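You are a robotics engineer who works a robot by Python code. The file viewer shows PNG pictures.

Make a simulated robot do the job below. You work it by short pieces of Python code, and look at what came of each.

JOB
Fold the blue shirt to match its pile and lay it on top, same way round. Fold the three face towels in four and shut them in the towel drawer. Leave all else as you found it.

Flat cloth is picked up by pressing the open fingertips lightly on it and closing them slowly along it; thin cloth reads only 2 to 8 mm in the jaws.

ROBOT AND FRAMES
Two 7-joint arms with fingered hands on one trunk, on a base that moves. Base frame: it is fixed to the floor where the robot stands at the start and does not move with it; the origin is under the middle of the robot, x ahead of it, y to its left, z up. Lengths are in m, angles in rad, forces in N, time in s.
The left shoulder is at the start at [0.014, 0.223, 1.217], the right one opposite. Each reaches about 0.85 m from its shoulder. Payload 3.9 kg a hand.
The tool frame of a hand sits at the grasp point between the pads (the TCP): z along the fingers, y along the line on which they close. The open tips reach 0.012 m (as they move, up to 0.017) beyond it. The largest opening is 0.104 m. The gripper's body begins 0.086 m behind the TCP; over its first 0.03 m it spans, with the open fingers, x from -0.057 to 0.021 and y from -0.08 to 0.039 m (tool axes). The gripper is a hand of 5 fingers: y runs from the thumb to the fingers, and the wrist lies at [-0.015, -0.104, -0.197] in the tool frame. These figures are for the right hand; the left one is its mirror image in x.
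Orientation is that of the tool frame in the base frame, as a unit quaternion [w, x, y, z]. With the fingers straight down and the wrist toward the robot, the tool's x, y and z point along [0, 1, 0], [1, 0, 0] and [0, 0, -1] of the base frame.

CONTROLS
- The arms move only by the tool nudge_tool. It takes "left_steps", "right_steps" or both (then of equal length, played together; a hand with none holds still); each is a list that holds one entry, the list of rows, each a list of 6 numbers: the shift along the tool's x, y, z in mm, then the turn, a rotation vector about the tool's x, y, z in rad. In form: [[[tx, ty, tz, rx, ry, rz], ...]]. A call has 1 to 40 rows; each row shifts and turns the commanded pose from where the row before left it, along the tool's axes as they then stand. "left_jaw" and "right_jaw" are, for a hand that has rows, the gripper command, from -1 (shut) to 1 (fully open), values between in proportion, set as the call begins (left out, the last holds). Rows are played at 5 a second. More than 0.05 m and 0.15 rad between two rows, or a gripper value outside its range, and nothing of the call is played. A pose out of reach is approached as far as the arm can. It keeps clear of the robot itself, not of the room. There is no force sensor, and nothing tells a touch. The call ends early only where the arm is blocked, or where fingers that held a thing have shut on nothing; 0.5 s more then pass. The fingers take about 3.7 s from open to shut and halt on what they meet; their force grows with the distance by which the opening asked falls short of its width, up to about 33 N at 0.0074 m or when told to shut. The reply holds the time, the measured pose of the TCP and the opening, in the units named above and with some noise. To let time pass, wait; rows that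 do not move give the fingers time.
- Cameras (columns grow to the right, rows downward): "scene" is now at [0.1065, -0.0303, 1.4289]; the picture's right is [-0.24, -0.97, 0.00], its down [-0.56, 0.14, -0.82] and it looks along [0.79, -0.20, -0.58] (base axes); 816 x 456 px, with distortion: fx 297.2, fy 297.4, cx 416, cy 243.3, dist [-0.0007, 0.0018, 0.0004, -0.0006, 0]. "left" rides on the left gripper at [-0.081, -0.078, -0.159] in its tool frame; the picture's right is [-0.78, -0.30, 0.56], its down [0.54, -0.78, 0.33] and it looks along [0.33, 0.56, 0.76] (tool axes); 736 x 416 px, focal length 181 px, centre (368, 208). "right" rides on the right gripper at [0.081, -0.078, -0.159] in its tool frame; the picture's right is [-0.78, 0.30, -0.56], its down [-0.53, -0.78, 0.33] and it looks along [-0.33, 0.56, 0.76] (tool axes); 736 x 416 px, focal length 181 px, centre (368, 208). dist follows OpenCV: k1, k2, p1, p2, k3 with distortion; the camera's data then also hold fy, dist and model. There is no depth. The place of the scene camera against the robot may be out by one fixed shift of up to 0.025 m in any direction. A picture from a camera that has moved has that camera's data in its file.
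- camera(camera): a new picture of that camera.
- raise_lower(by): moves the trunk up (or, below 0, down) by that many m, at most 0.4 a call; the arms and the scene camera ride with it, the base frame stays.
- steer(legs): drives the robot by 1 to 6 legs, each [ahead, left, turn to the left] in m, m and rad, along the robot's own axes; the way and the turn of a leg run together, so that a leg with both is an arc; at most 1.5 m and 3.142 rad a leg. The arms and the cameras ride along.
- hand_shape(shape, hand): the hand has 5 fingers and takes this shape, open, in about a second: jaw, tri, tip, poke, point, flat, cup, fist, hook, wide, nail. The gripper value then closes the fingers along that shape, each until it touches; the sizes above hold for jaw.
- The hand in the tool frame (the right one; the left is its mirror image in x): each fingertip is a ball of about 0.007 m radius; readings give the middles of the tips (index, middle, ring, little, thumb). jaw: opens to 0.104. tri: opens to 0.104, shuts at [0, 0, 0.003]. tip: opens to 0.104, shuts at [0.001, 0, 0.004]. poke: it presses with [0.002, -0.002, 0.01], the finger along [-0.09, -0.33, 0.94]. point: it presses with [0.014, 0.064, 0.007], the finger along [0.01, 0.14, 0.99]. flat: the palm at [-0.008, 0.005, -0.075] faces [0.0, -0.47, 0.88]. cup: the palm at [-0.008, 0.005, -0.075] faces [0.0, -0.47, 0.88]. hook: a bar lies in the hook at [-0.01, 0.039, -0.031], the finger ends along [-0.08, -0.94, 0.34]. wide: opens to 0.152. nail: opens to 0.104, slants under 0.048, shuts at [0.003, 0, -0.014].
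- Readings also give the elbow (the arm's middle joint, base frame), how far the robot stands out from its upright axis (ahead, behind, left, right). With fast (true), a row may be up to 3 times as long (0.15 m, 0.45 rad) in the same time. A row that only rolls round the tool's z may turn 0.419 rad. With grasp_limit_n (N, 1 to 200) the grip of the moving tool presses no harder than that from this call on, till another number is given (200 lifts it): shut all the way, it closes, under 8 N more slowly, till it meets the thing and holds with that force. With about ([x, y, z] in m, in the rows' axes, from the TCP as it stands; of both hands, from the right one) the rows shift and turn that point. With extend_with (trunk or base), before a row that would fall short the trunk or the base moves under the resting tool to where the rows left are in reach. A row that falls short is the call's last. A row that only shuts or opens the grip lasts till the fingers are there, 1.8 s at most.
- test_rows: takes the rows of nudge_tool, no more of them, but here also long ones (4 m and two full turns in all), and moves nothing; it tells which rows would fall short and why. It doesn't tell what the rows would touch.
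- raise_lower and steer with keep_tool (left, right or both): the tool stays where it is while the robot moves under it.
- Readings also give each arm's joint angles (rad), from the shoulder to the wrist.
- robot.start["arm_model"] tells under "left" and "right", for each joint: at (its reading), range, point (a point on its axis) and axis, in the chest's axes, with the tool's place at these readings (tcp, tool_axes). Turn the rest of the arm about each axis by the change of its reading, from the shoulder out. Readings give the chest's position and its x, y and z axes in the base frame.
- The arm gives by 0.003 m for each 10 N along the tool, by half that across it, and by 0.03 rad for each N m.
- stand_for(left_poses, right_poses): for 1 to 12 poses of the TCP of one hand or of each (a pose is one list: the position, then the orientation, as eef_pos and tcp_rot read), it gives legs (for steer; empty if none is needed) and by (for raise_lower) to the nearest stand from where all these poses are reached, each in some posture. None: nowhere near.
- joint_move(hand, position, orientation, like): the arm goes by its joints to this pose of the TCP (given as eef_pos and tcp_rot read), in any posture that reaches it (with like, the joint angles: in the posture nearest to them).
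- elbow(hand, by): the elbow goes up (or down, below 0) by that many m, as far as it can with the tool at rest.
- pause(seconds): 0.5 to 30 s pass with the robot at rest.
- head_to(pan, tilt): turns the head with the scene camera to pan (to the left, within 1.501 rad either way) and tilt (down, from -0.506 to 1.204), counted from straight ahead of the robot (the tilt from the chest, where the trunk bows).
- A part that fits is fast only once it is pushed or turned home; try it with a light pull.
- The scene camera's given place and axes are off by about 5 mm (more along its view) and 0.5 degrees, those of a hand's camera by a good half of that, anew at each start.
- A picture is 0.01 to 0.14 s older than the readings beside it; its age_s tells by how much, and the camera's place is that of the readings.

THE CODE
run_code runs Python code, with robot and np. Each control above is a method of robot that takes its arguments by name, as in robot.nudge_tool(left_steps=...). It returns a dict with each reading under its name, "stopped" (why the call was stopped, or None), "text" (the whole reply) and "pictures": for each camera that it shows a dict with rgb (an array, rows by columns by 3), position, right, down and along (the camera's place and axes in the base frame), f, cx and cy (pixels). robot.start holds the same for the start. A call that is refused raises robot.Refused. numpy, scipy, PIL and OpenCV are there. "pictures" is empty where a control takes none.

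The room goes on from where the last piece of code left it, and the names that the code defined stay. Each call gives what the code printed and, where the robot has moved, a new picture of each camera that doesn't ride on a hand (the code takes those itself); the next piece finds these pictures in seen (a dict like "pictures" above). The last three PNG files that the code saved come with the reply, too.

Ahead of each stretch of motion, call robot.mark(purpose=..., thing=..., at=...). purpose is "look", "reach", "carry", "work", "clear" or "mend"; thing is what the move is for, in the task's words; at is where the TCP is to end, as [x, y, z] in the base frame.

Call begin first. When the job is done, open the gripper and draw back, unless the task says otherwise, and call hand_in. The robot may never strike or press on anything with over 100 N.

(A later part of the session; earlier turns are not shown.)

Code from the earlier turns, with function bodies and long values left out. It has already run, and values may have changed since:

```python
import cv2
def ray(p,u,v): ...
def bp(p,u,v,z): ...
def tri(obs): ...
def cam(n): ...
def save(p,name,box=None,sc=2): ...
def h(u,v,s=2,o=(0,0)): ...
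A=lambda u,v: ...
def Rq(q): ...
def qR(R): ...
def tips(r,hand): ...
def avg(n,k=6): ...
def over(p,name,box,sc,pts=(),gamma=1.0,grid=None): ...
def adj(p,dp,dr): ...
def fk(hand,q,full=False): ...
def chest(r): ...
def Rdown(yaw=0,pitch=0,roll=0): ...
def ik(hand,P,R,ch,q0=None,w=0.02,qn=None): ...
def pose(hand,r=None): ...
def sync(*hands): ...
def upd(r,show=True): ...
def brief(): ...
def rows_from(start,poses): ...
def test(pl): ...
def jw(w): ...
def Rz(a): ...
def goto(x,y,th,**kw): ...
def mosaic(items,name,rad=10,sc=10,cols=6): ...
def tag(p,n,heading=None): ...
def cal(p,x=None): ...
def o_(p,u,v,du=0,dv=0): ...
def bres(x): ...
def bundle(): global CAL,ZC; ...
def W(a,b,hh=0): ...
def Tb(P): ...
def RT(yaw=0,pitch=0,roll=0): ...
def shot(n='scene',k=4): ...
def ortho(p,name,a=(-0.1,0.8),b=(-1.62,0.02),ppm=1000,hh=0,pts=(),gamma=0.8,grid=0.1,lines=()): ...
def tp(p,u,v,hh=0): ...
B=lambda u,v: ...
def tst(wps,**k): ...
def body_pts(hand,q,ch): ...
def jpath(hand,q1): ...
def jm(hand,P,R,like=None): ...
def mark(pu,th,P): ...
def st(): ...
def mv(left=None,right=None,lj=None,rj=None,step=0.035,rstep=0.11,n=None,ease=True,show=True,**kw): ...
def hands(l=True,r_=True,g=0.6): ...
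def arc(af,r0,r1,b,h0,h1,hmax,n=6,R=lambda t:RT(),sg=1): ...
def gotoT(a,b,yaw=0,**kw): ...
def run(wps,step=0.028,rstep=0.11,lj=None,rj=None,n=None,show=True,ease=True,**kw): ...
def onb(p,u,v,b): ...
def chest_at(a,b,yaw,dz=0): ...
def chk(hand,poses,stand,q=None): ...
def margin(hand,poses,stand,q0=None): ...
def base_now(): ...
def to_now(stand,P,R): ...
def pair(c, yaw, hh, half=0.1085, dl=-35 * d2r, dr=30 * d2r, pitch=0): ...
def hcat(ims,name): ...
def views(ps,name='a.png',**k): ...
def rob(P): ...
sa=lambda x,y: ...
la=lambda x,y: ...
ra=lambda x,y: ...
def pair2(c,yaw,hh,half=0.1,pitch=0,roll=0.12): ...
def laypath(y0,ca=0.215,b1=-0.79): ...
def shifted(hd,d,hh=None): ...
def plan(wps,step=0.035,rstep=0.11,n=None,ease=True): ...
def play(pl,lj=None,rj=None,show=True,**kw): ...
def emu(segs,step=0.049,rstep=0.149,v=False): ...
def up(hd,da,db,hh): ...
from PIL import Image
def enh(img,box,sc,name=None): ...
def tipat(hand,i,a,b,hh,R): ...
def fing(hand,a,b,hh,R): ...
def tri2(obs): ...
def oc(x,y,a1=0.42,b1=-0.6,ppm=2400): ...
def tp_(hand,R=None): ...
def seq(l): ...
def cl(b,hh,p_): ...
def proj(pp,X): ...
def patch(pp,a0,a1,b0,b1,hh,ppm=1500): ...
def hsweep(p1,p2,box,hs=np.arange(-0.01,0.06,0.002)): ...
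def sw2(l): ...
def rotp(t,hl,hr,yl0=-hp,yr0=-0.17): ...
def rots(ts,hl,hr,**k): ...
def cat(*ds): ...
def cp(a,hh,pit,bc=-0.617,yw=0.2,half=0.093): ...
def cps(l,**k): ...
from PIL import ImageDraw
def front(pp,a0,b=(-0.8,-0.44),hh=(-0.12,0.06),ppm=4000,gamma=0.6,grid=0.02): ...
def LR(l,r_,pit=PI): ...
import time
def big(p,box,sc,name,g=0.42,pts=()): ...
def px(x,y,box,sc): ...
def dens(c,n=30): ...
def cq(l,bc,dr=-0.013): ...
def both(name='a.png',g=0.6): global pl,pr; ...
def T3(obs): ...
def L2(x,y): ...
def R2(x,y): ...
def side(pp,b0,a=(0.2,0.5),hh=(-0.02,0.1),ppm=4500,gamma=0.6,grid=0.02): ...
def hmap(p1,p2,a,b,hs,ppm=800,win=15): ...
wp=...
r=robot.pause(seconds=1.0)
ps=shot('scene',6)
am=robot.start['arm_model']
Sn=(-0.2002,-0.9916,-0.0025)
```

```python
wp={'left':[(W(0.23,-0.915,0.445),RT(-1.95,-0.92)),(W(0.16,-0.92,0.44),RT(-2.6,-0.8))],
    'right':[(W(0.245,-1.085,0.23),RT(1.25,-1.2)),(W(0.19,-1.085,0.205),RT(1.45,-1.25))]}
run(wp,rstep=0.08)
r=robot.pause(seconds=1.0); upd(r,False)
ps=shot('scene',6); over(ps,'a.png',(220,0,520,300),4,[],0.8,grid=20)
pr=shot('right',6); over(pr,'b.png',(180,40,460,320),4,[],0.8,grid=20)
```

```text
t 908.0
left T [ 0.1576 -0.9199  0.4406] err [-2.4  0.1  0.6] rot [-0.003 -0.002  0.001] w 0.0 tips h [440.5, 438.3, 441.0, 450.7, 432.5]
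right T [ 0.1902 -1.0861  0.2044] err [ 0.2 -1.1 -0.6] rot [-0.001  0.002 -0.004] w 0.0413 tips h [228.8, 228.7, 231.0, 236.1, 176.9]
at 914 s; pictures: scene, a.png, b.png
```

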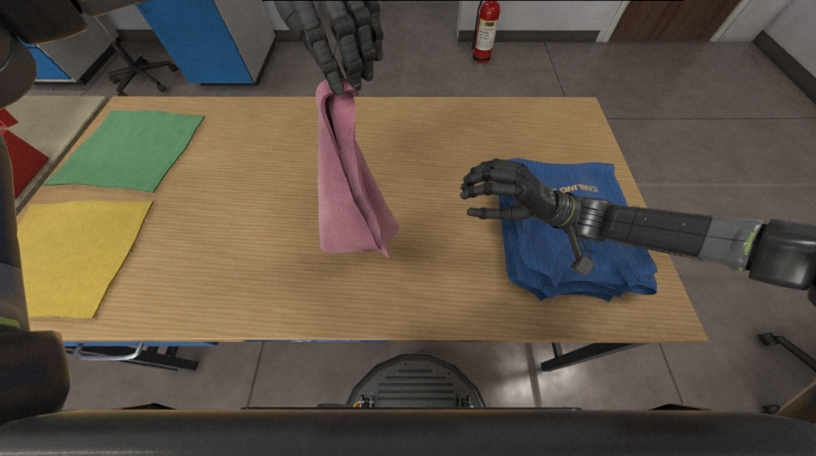

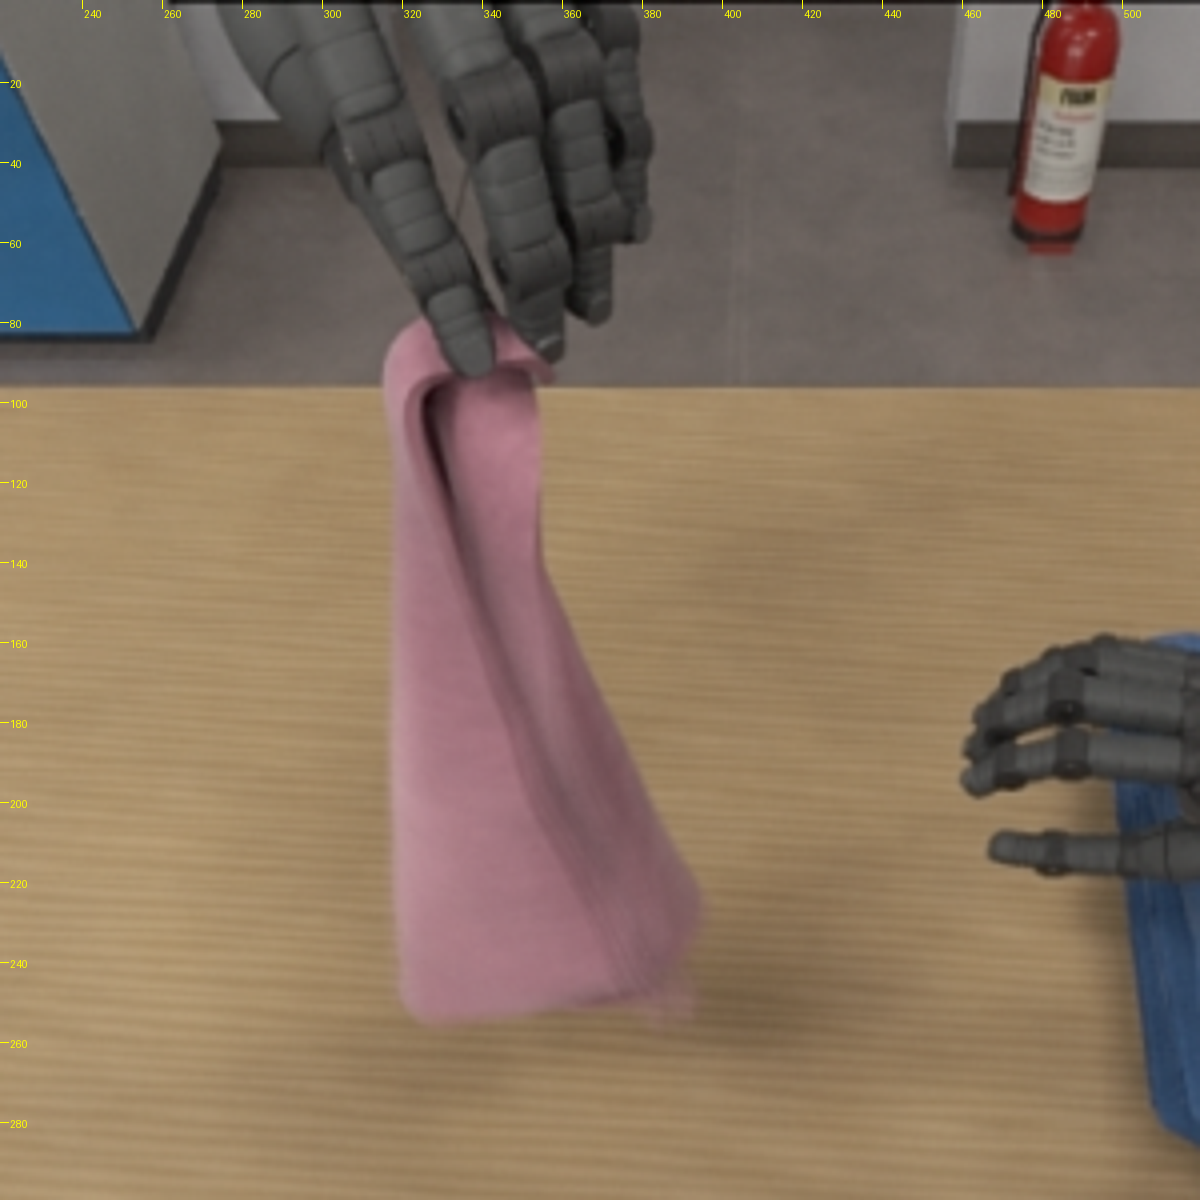

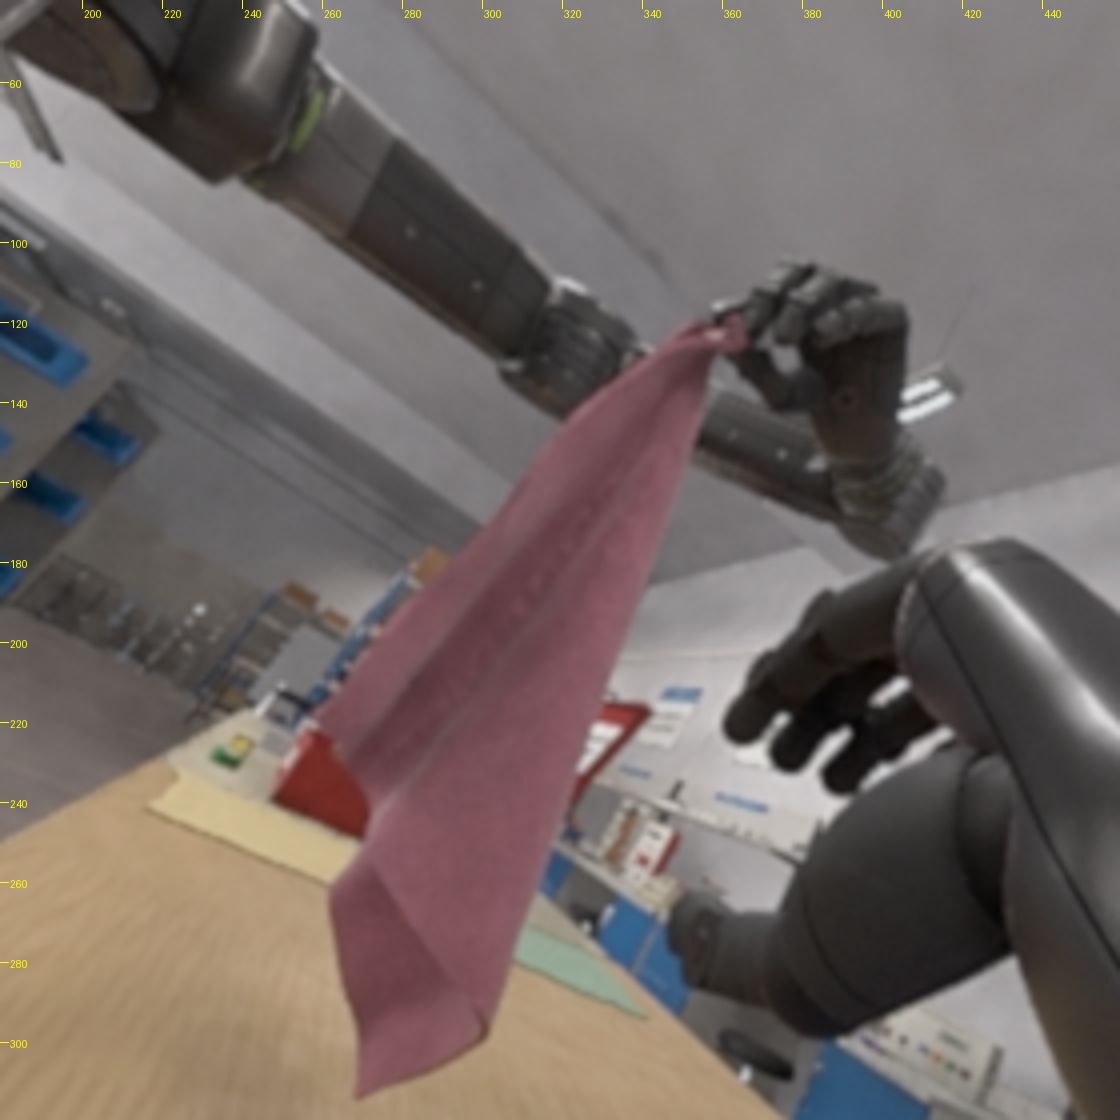

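```python
r=robot.pause(seconds=5.0); upd(r,False)
ps=shot('scene',3); over(ps,'a.png',(290,70,430,290),5.5,[],0.8,grid=10)
pr=shot('right',3); over(pr,'b.png',(230,105,390,330),5.5,[],0.8,grid=10)
pl=shot('left',3); over(pl,'c.png',(330,200,630,416),4.5,[],0.8,grid=10)
print(Tb(pr['position']),Tb(pl['position']),Tb(ps['position']))
```

```text
[ 0.0903 -1.2452  0.1829] [ 0.262  -0.7634  0.4946] [-0.1225 -0.9953  0.6164]
at 920 s; pictures: scene, a.png, b.png, c.png
```

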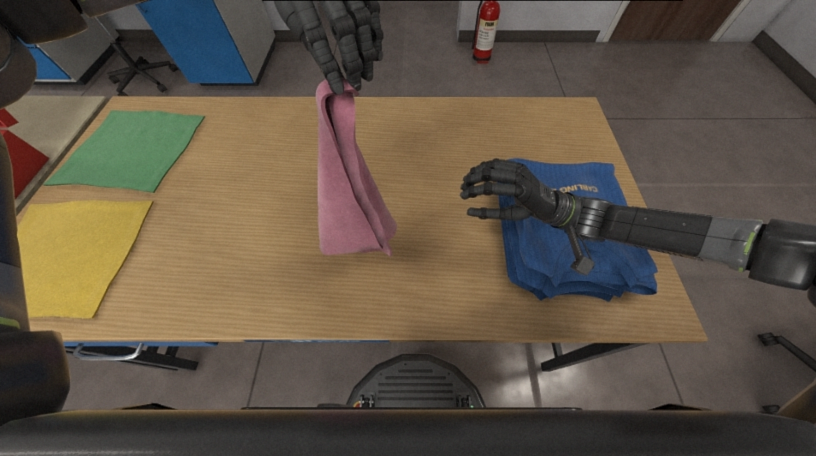

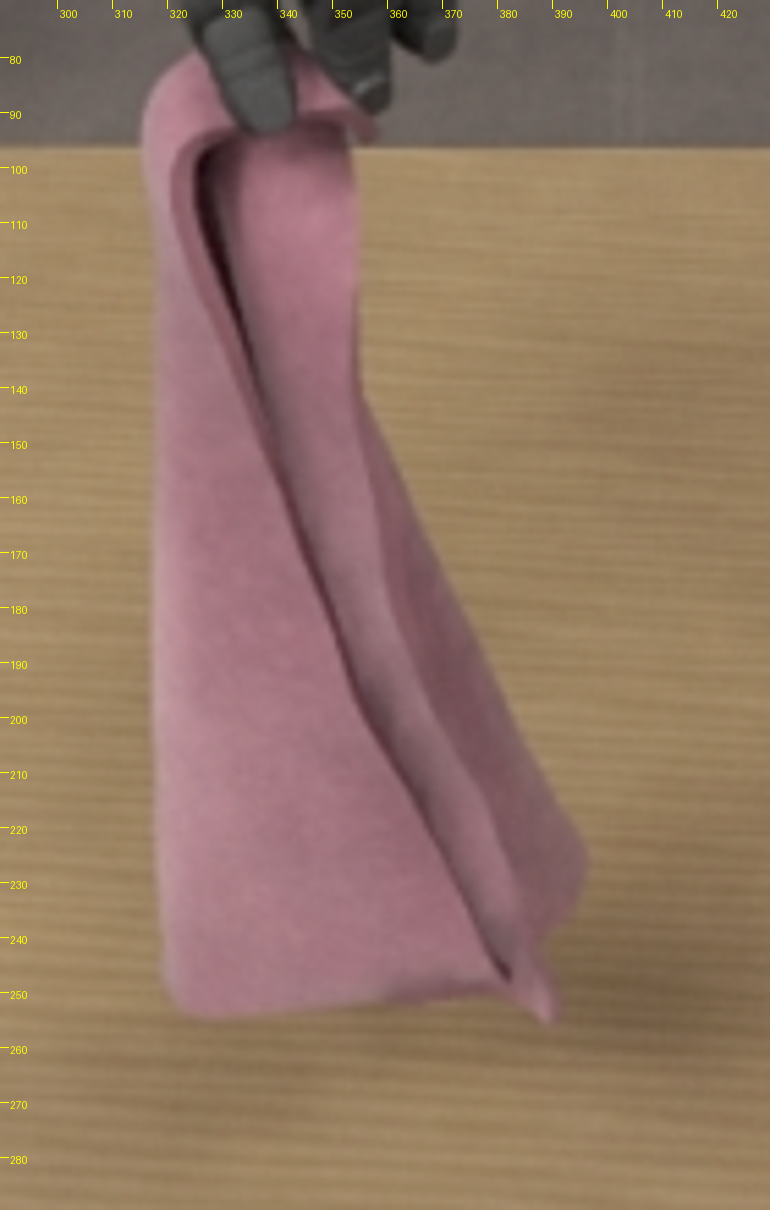

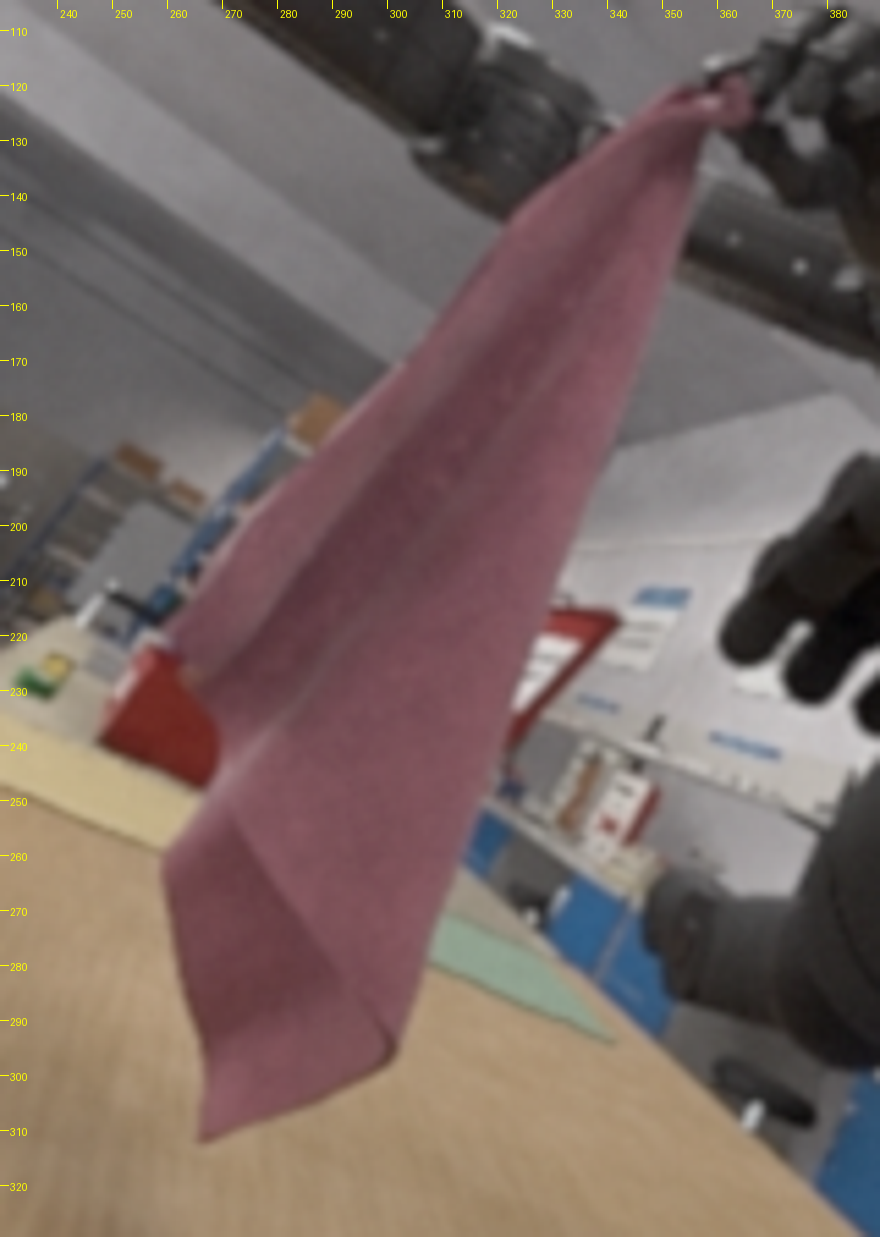

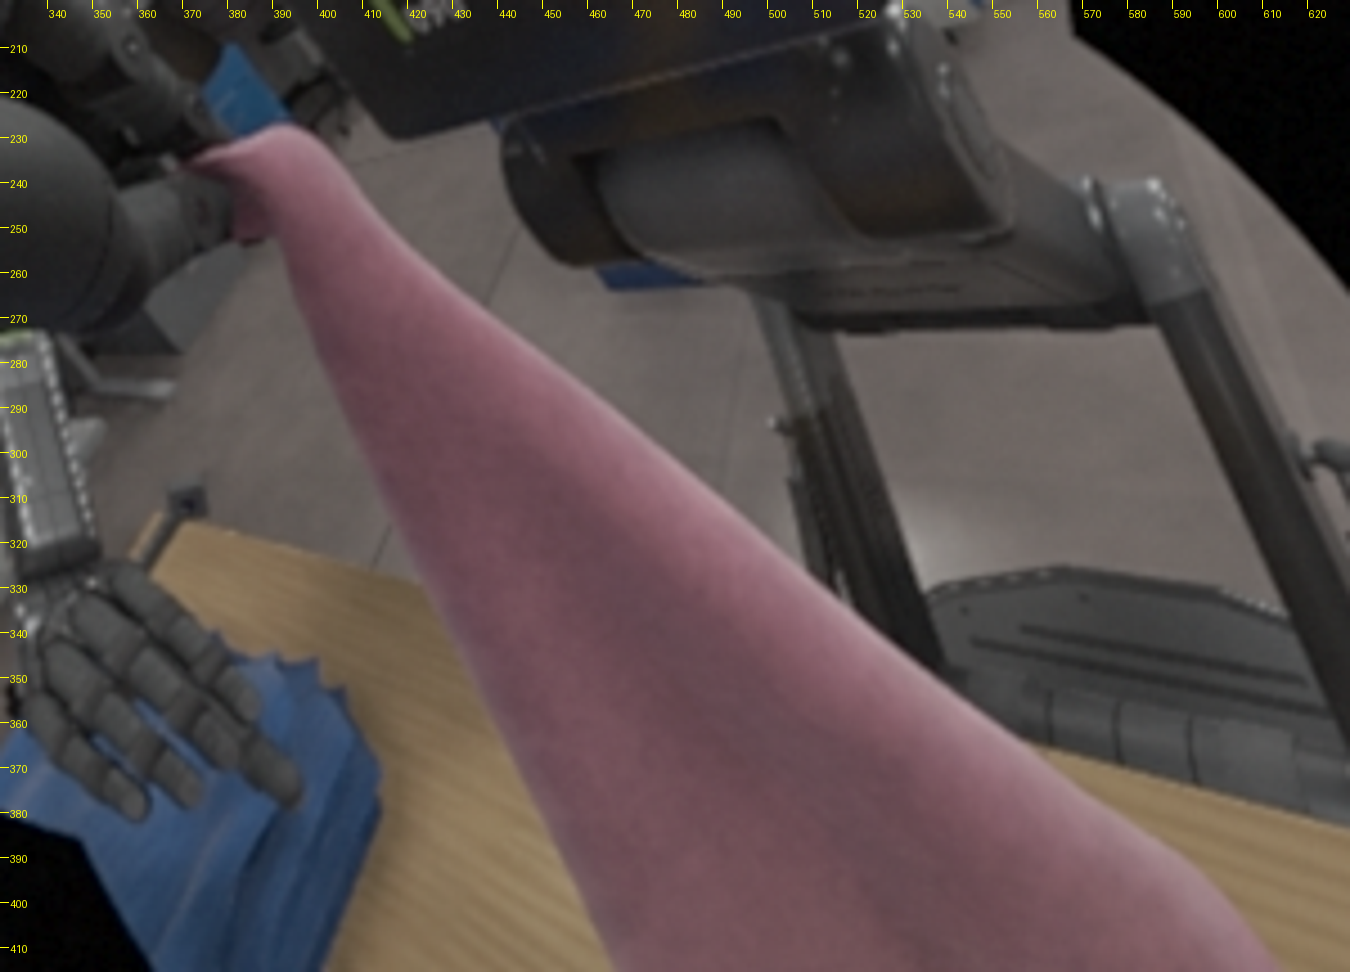

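```python
S_={'s1':(321,253),'s2':(381.5,247.5),'s3':(389.5,255.5),'s4':(396,226),'s5':(387,241)}
R_={'r1':(259,221),'r2':(269,243),'r3':(259,262),'r4':(266,312),'r5':(301,296),'r6':(271,250),'r7':(266,232)}
for k,s in S_.items():
    for j,q in R_.items():
        X,e=T3([(ps,*s),(pr,*q)])
        if np.abs(e).max()<3.5: print(k,j,X,e,'dist from A',round(float(np.linalg.norm(X-np.array([0.158,-0.92,0.44]))),3))
def con(p,box,sc,name):
    x0,y0,x1,y1=box
    c=cv2.resize(p['rgb'][y0:y1,x0:x1].astype(np.float32),None,fx=sc,fy=sc,interpolation=cv2.INTER_CUBIC)
    m=(c[...,0]>c[...,1]*1.2)&(c[...,2]>c[...,1]*1.0)
    g=c.mean(2); lo,hi=np.percentile(g[m],[0.5,99.5])
    o=np.where(m[...,None],np.clip((g-lo)/(hi-lo),0,1)[...,None]*np.array([255,215,225]),c*0.5+np.array([0,20,30]))
    im=Image.fromarray(np.clip(o,0,255).astype(np.uint8)); d=ImageDraw.Draw(im)
    for u in range((x0//10+1)*10,x1,10):
        x=(u-x0+.5)*sc; d.line([x,0,x,8],fill=(255,255,0)); d.text((x+2,8),str(u),fill=(255,255,0))
    for v in range((y0//10+1)*10,y1,10):
        y=(v-y0+.5)*sc; d.line([0,y,8,y],fill=(255,255,0)); d.text((10,y-4),str(v),fill=(255,255,0))
    im.save(name)
ps=shot('scene',4);pr=shot('right',4)
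con(ps,(305,170,410,270),9,'a.png'); con(pr,(240,170,350,325),7,'b.png')
```

```text
s1 r1 [ 0.108 -0.832  0.166] [[-0.0, 0.4], [0.5, 0.0]] dist from A 0.292
s1 r3 [ 0.152 -0.805  0.091] [[0.1, -1.8], [-2.0, 0.1]] dist from A 0.368
s2 r2 [ 0.131 -0.932  0.148] [[0.0, -0.8], [-1.0, -0.0]] dist from A 0.293
s2 r3 [ 0.14  -0.928  0.12 ] [[-0.1, 2.1], [3.1, -0.2]] dist from A 0.321
s2 r4 [ 0.186 -0.919  0.053] [[0.1, -1.8], [-2.8, 0.4]] dist from A 0.388
s2 r6 [ 0.138 -0.931  0.139] [[0.1, -1.7], [-2.3, 0.0]] dist from A 0.302
s2 r7 [ 0.121 -0.934  0.161] [[-0.1, 0.7], [1.0, 0.0]] dist from A 0.282
s3 r1 [ 0.103 -0.949  0.171] [[-0.0, -0.1], [-0.1, -0.0]] dist from A 0.276
s3 r3 [ 0.132 -0.944  0.12 ] [[0.1, -1.7], [-2.6, 0.1]] dist from A 0.322
s4 r5 [ 0.21  -0.953  0.1  ] [[0.3, -1.6], [-2.3, 0.3]] dist from A 0.346
s5 r4 [ 0.189 -0.931  0.061] [[-0.1, 1.7], [2.7, -0.5]] dist from A 0.38
s5 r6 [ 0.142 -0.941  0.143] [[-0.1, 1.7], [2.4, -0.1]] dist from A 0.298
at 920 s; pictures: a.png, b.png
```

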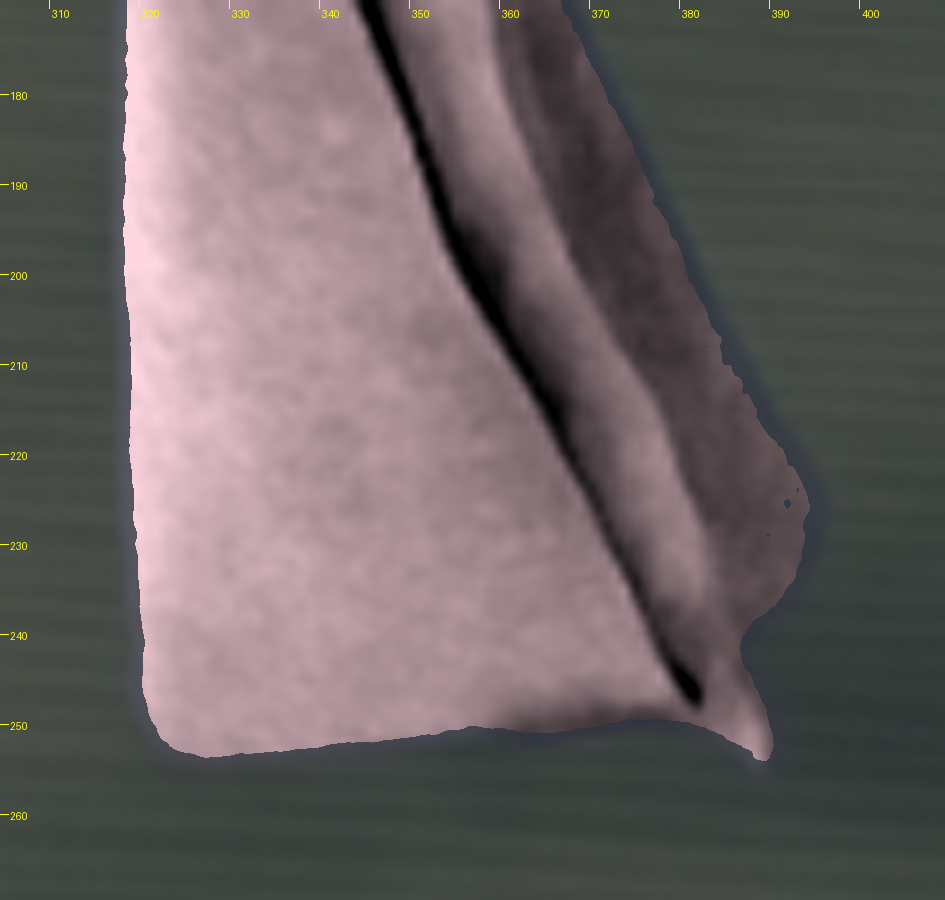

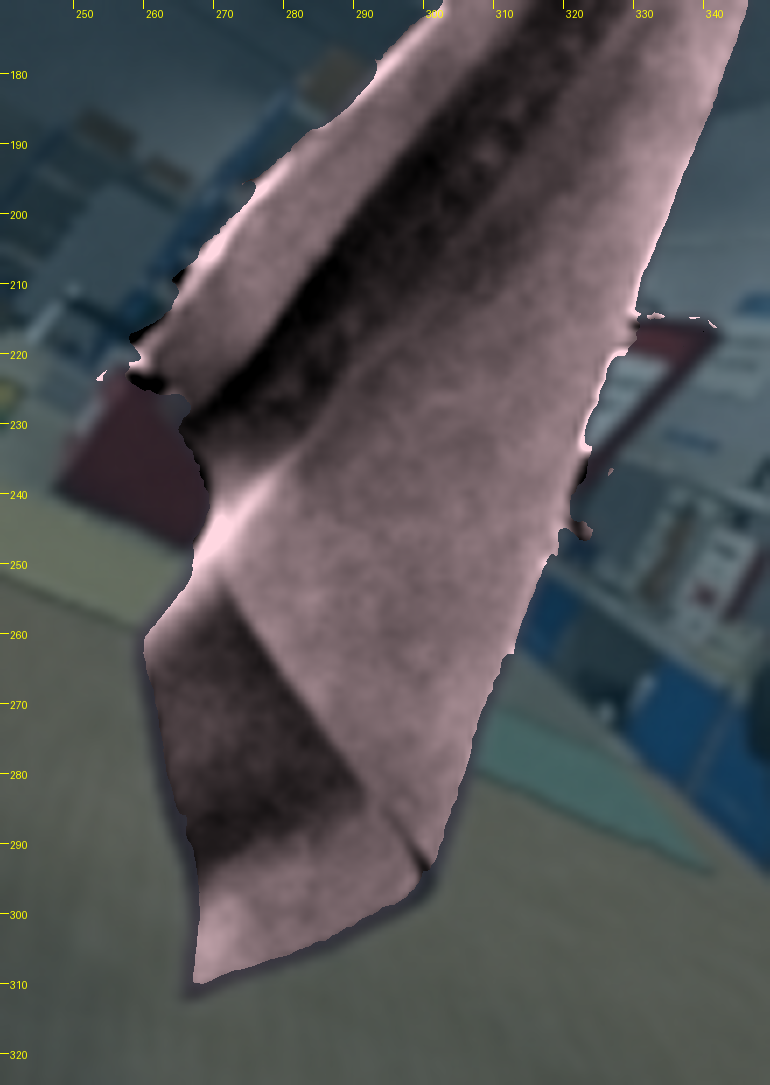

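```python
def HS(yaw,pit=-1.35,ro=np.pi/2): return RT(yaw,pit)@Rz(ro)
wp={'left':[(W(0.25,-0.905,0.44),RT(-2.0,-0.9)),(W(0.34,-0.89,0.44),RT(-1.4,-1.0))],
    'right':[(W(0.25,-1.07,0.195),HS(1.3,-1.3,0.8)),(W(0.305,-1.04,0.18),HS(1.15))]}
run(wp,rstep=0.07)
r=robot.pause(seconds=4.0); upd(r,False); brief()
ps=shot('scene',3); over(ps,'a.png',(280,0,480,230),5,[],0.8,grid=10)
pr=shot('right',3); over(pr,'b.png',(100,40,500,340),3.5,[],0.8,grid=20)
```

```text
t 925.8
left T [ 0.3368 -0.8887  0.4407] err [-3.2  1.3  0.7] rot [0.002 0.001 0.002] w 0.0 tips h [442.1, 439.4, 440.7, 448.8, 432.0]
right T [ 0.3046 -1.0394  0.1794] err [-0.4  0.6 -0.6] rot [-0.002  0.002  0.   ] w 0.0413 tips h [184.9, 167.8, 154.0, 140.2, 178.6]
t 930.2 stopped None base [0.4309, -1.1666, -0.062] chest [0.4075, -1.1636, 1.2186] out [0.59, 0.35, 0.53, 0.51]
  left [0.973, -1.0958, 1.2249] w 0.0 err [-3.1  1.5  0.9] q [1.812, 0.852, -1.847, 1.401, 0.323, 0.887, 1.41] el [0.698, -0.724, 1.265]
  right [0.932, -1.2447, 0.9633] w 0.0413 err [-0.2  0.3 -0.7] q [0.944, 0.822, -1.55, 1.948, 2.543, 0.689, 0.035] el [0.6089, -1.626, 1.077]
at 935 s; pictures: scene, a.png, b.png
```

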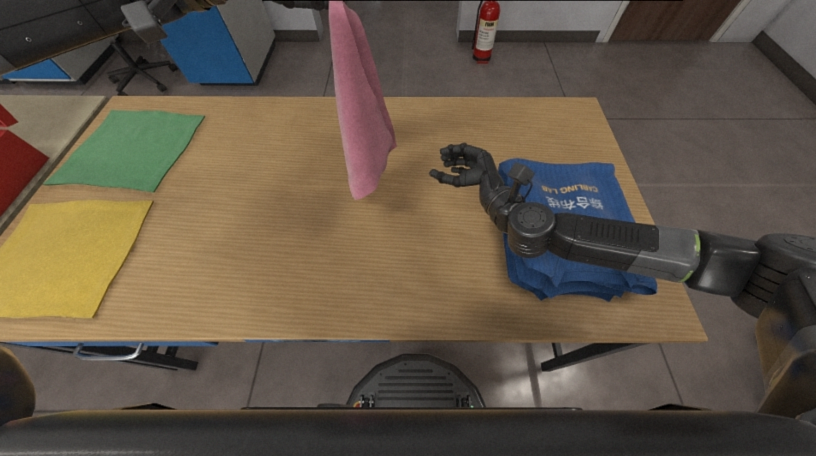

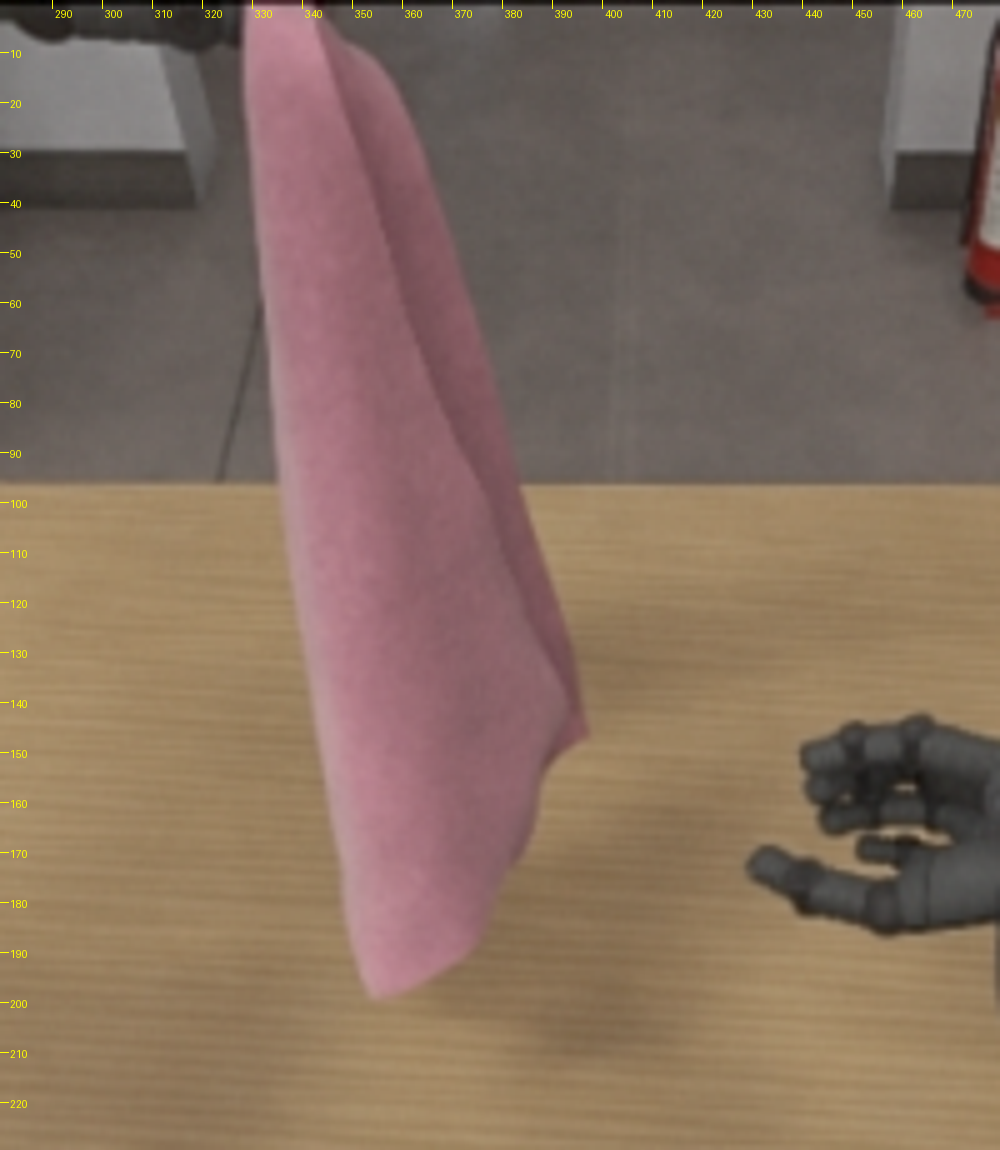

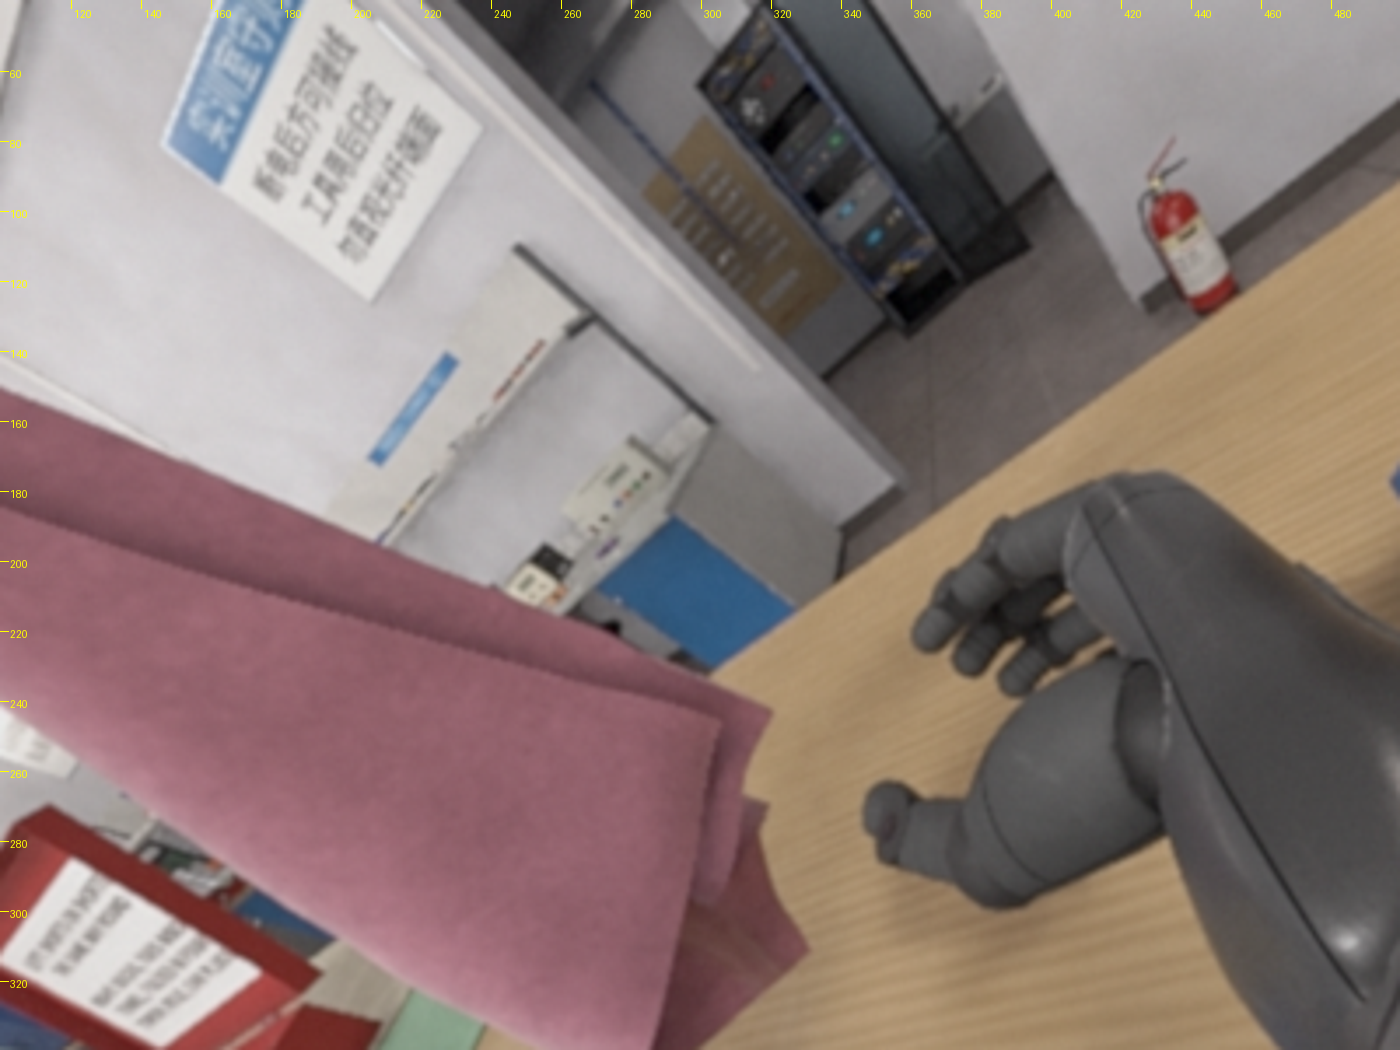

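```python
for it in range(2):
    ps=shot('scene',2); pr=shot('right',2)
    con(ps,(360,90,410,200),10,'a%d.png'%it); con(pr,(230,195,345,345),7,'b%d.png'%it)
    if it==0: time.sleep(0.4)
A=[Image.open(n) for n in('a0.png','b0.png')]; M=Image.new('RGB',(1320,1100)); M.paste(A[0],(0,0)); M.paste(A[1],(510,0)); M.save('a.png')
A=[Image.open(n) for n in('a1.png','b1.png')]; M=Image.new('RGB',(1320,1100)); M.paste(A[0],(0,0)); M.paste(A[1],(510,0)); M.save('b.png')
pl=shot('left',2); over(pl,'c.png',(330,200,630,416),4,[],0.8,grid=10)
print('B',T3([(ps,397.5,147),(pr,320,243)])); print('D',T3([(ps,393,142),(pr,305,245.5)])); print(Tb(pr['position']))
```

```text
B (array([ 0.353, -0.954,  0.176]), [[0.1, -0.8], [0.3, 1.0]])
D (array([ 0.345, -0.946,  0.194]), [[-0.1, 0.4], [-0.2, -0.6]])
[ 0.1814 -1.1308  0.2905]
at 946 s; pictures: a.png, b.png, c.png
```

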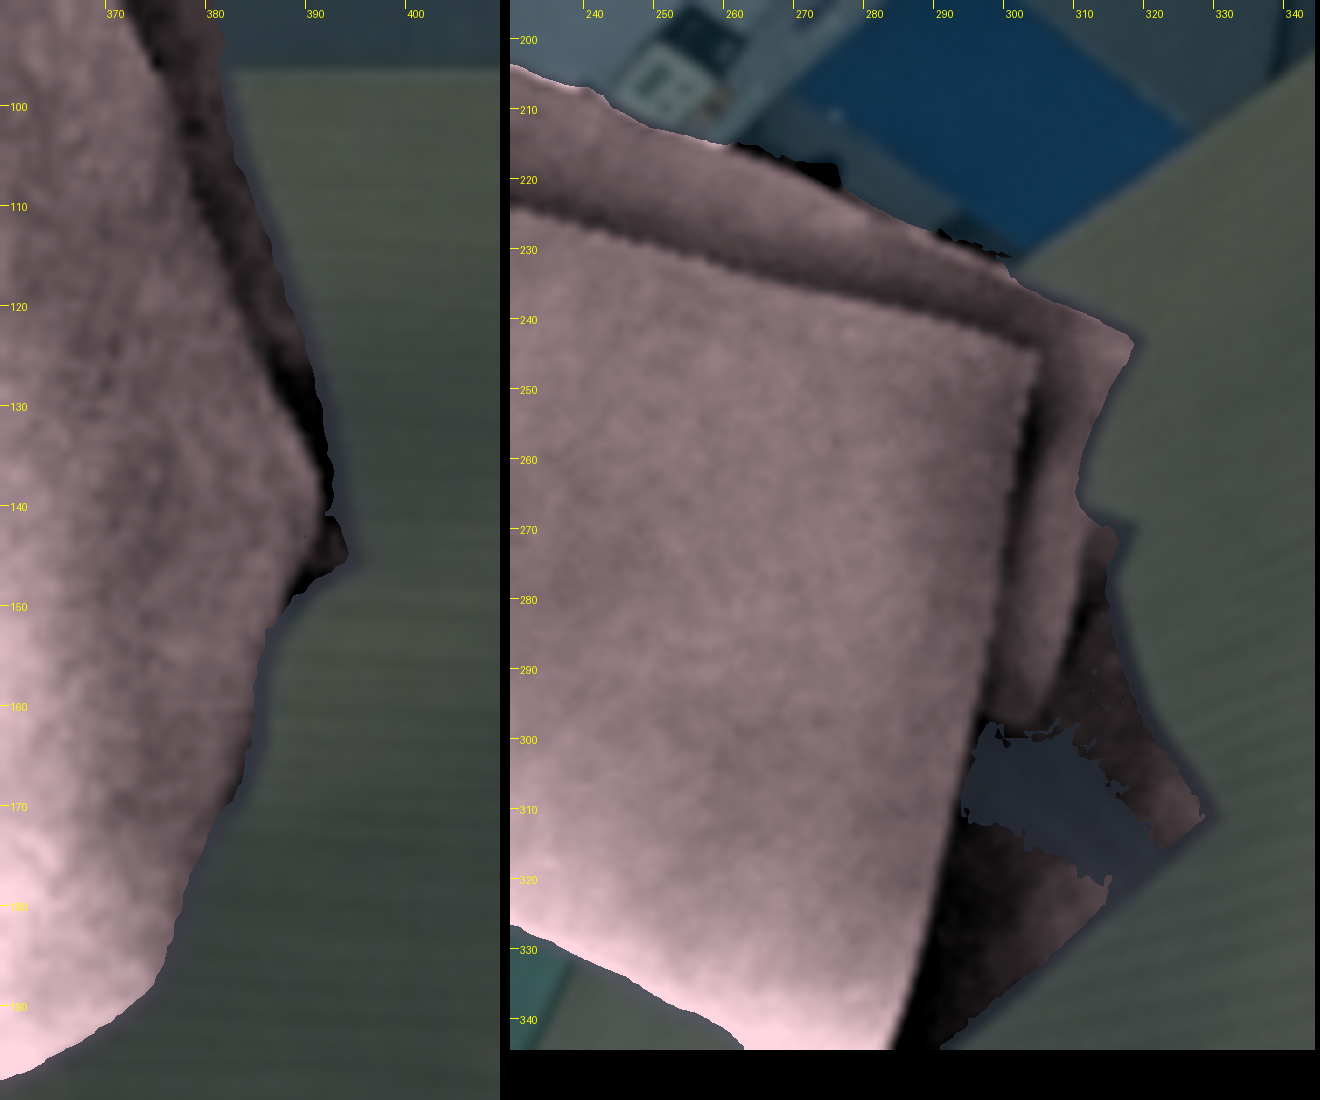

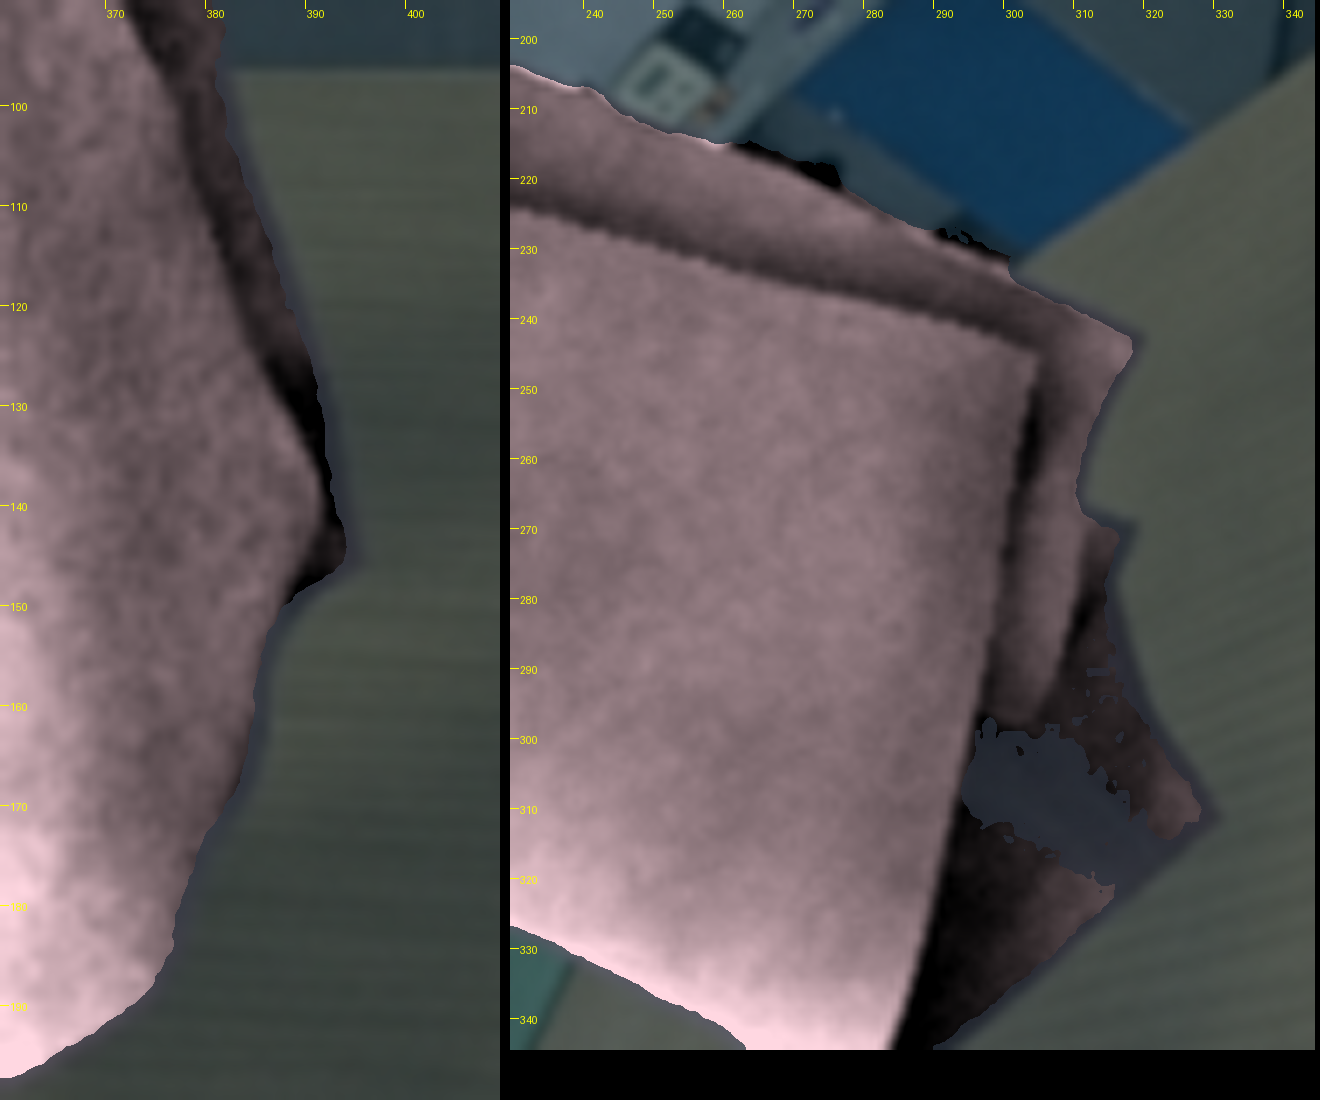

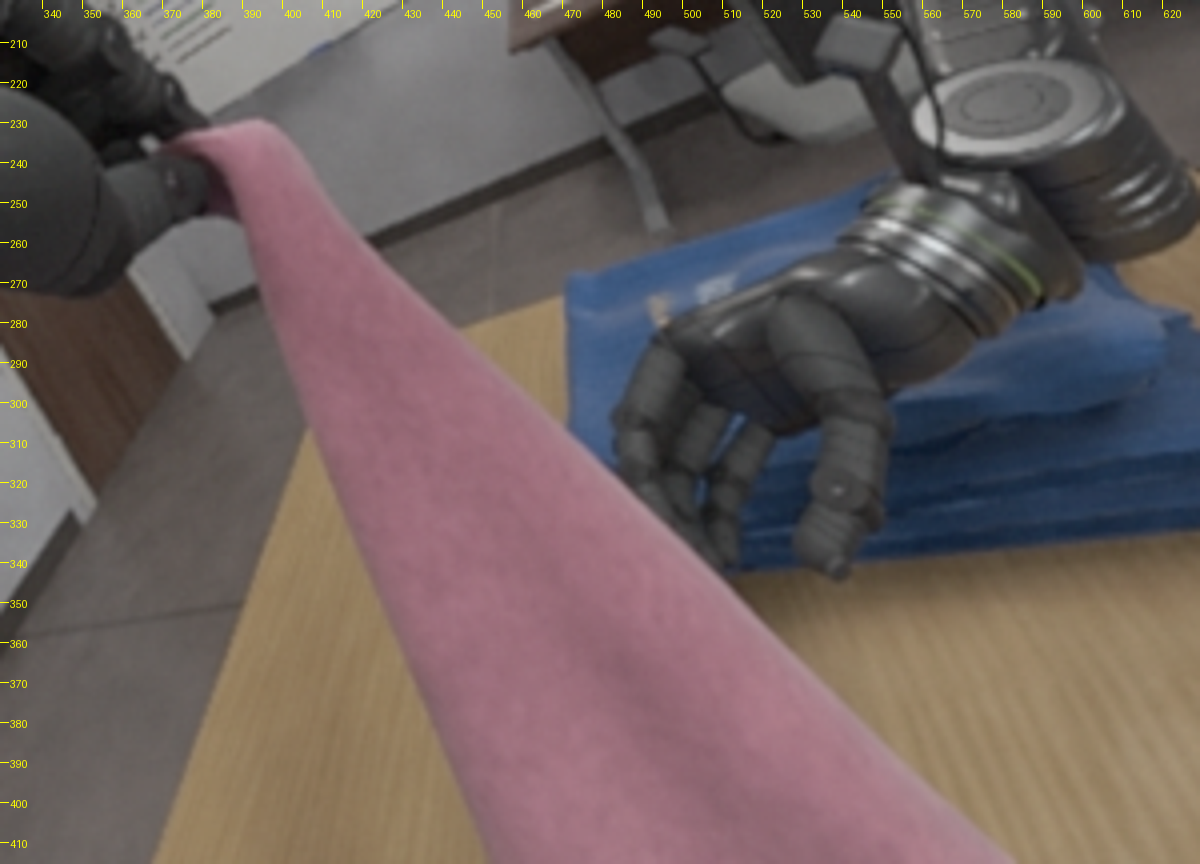

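```python
ps=shot('scene',3); pr=shot('right',3)
def curve3(p1,c1,p2,c2,tol=1.2):
    C2=dens(np.array(c2,float),20); out=[]
    for q in c1:
        res=[T3([(p1,*q),(p2,*w)]) for w in C2]
        E=np.array([np.abs(e).sum() for X,e in res]); i=E.argmin()
        out.append((q,res[i][0].tolist(),round(float(E[i]),1)))
    return out
over(pr,'a.png',(180,200,380,416),5,[],0.8,grid=10)
for o in curve3(pr,[(305,245.5),(302,265),(299,285),(295,305),(290,325),(285,343)],ps,[(393,142),(389,149),(386,155),(384.5,167),(378,179),(375,188),(362,196),(355,199)]): print('Dbottom',o)
for o in curve3(pr,[(305,245.5),(280,238.5),(250,228.5),(200,214),(150,199),(110,187)],ps,[(393,142),(385,127),(378,104),(370,84),(361,60),(350,27),(343,5)]): print('Dside',o)
for o in curve3(pr,[(320,243),(301,233.5),(270,219),(240,206),(200,190),(150,169),(105,152)],ps,[(396,146),(393,128),(385,104),(377,70),(368,40),(357,14)]): print('Bside',o)
print('C?',T3([(pr,330.5,311),(ps,372,192)]))
```

```text
Dbottom ((305, 245.5), [0.345, -0.945, 0.193], 0.0)
Dbottom ((302, 265), [0.325, -0.933, 0.182], 0.0)
Dbottom ((299, 285), [0.301, -0.93, 0.177], 0.4)
Dbottom ((295, 305), [0.281, -0.922, 0.169], 0.2)
Dbottom ((290, 325), [0.263, -0.915, 0.165], 0.0)
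Dbottom ((285, 343), [0.25, -0.902, 0.157], 0.2)
Dside ((305, 245.5), [0.345, -0.946, 0.194], 1.2)
Dside ((280, 238.5), [0.34, -0.938, 0.225], 0.2)
Dside ((250, 228.5), [0.335, -0.932, 0.259], 0.4)
Dside ((200, 214), [0.326, -0.926, 0.304], 0.1)
Dside ((150, 199), [0.32, -0.919, 0.34], 0.1)
Dside ((110, 187), [0.316, -0.915, 0.363], 0.4)
Bside ((320, 243), [0.359, -0.95, 0.174], 0.0)
Bside ((301, 233.5), [0.356, -0.948, 0.206], 0.4)
Bside ((270, 219), [0.354, -0.942, 0.248], 0.0)
Bside ((240, 206), [0.351, -0.937, 0.282], 0.6)
Bside ((200, 190), [0.345, -0.933, 0.32], 0.2)
Bside ((150, 169), [0.341, -0.928, 0.358], 0.5)
Bside ((105, 152), [0.336, -0.925, 0.384], 0.0)
C? (array([ 0.306, -0.893,  0.088]), [[0.4, 0.8], [-0.1, -0.6]])
at 946 s; pictures: a.png
```

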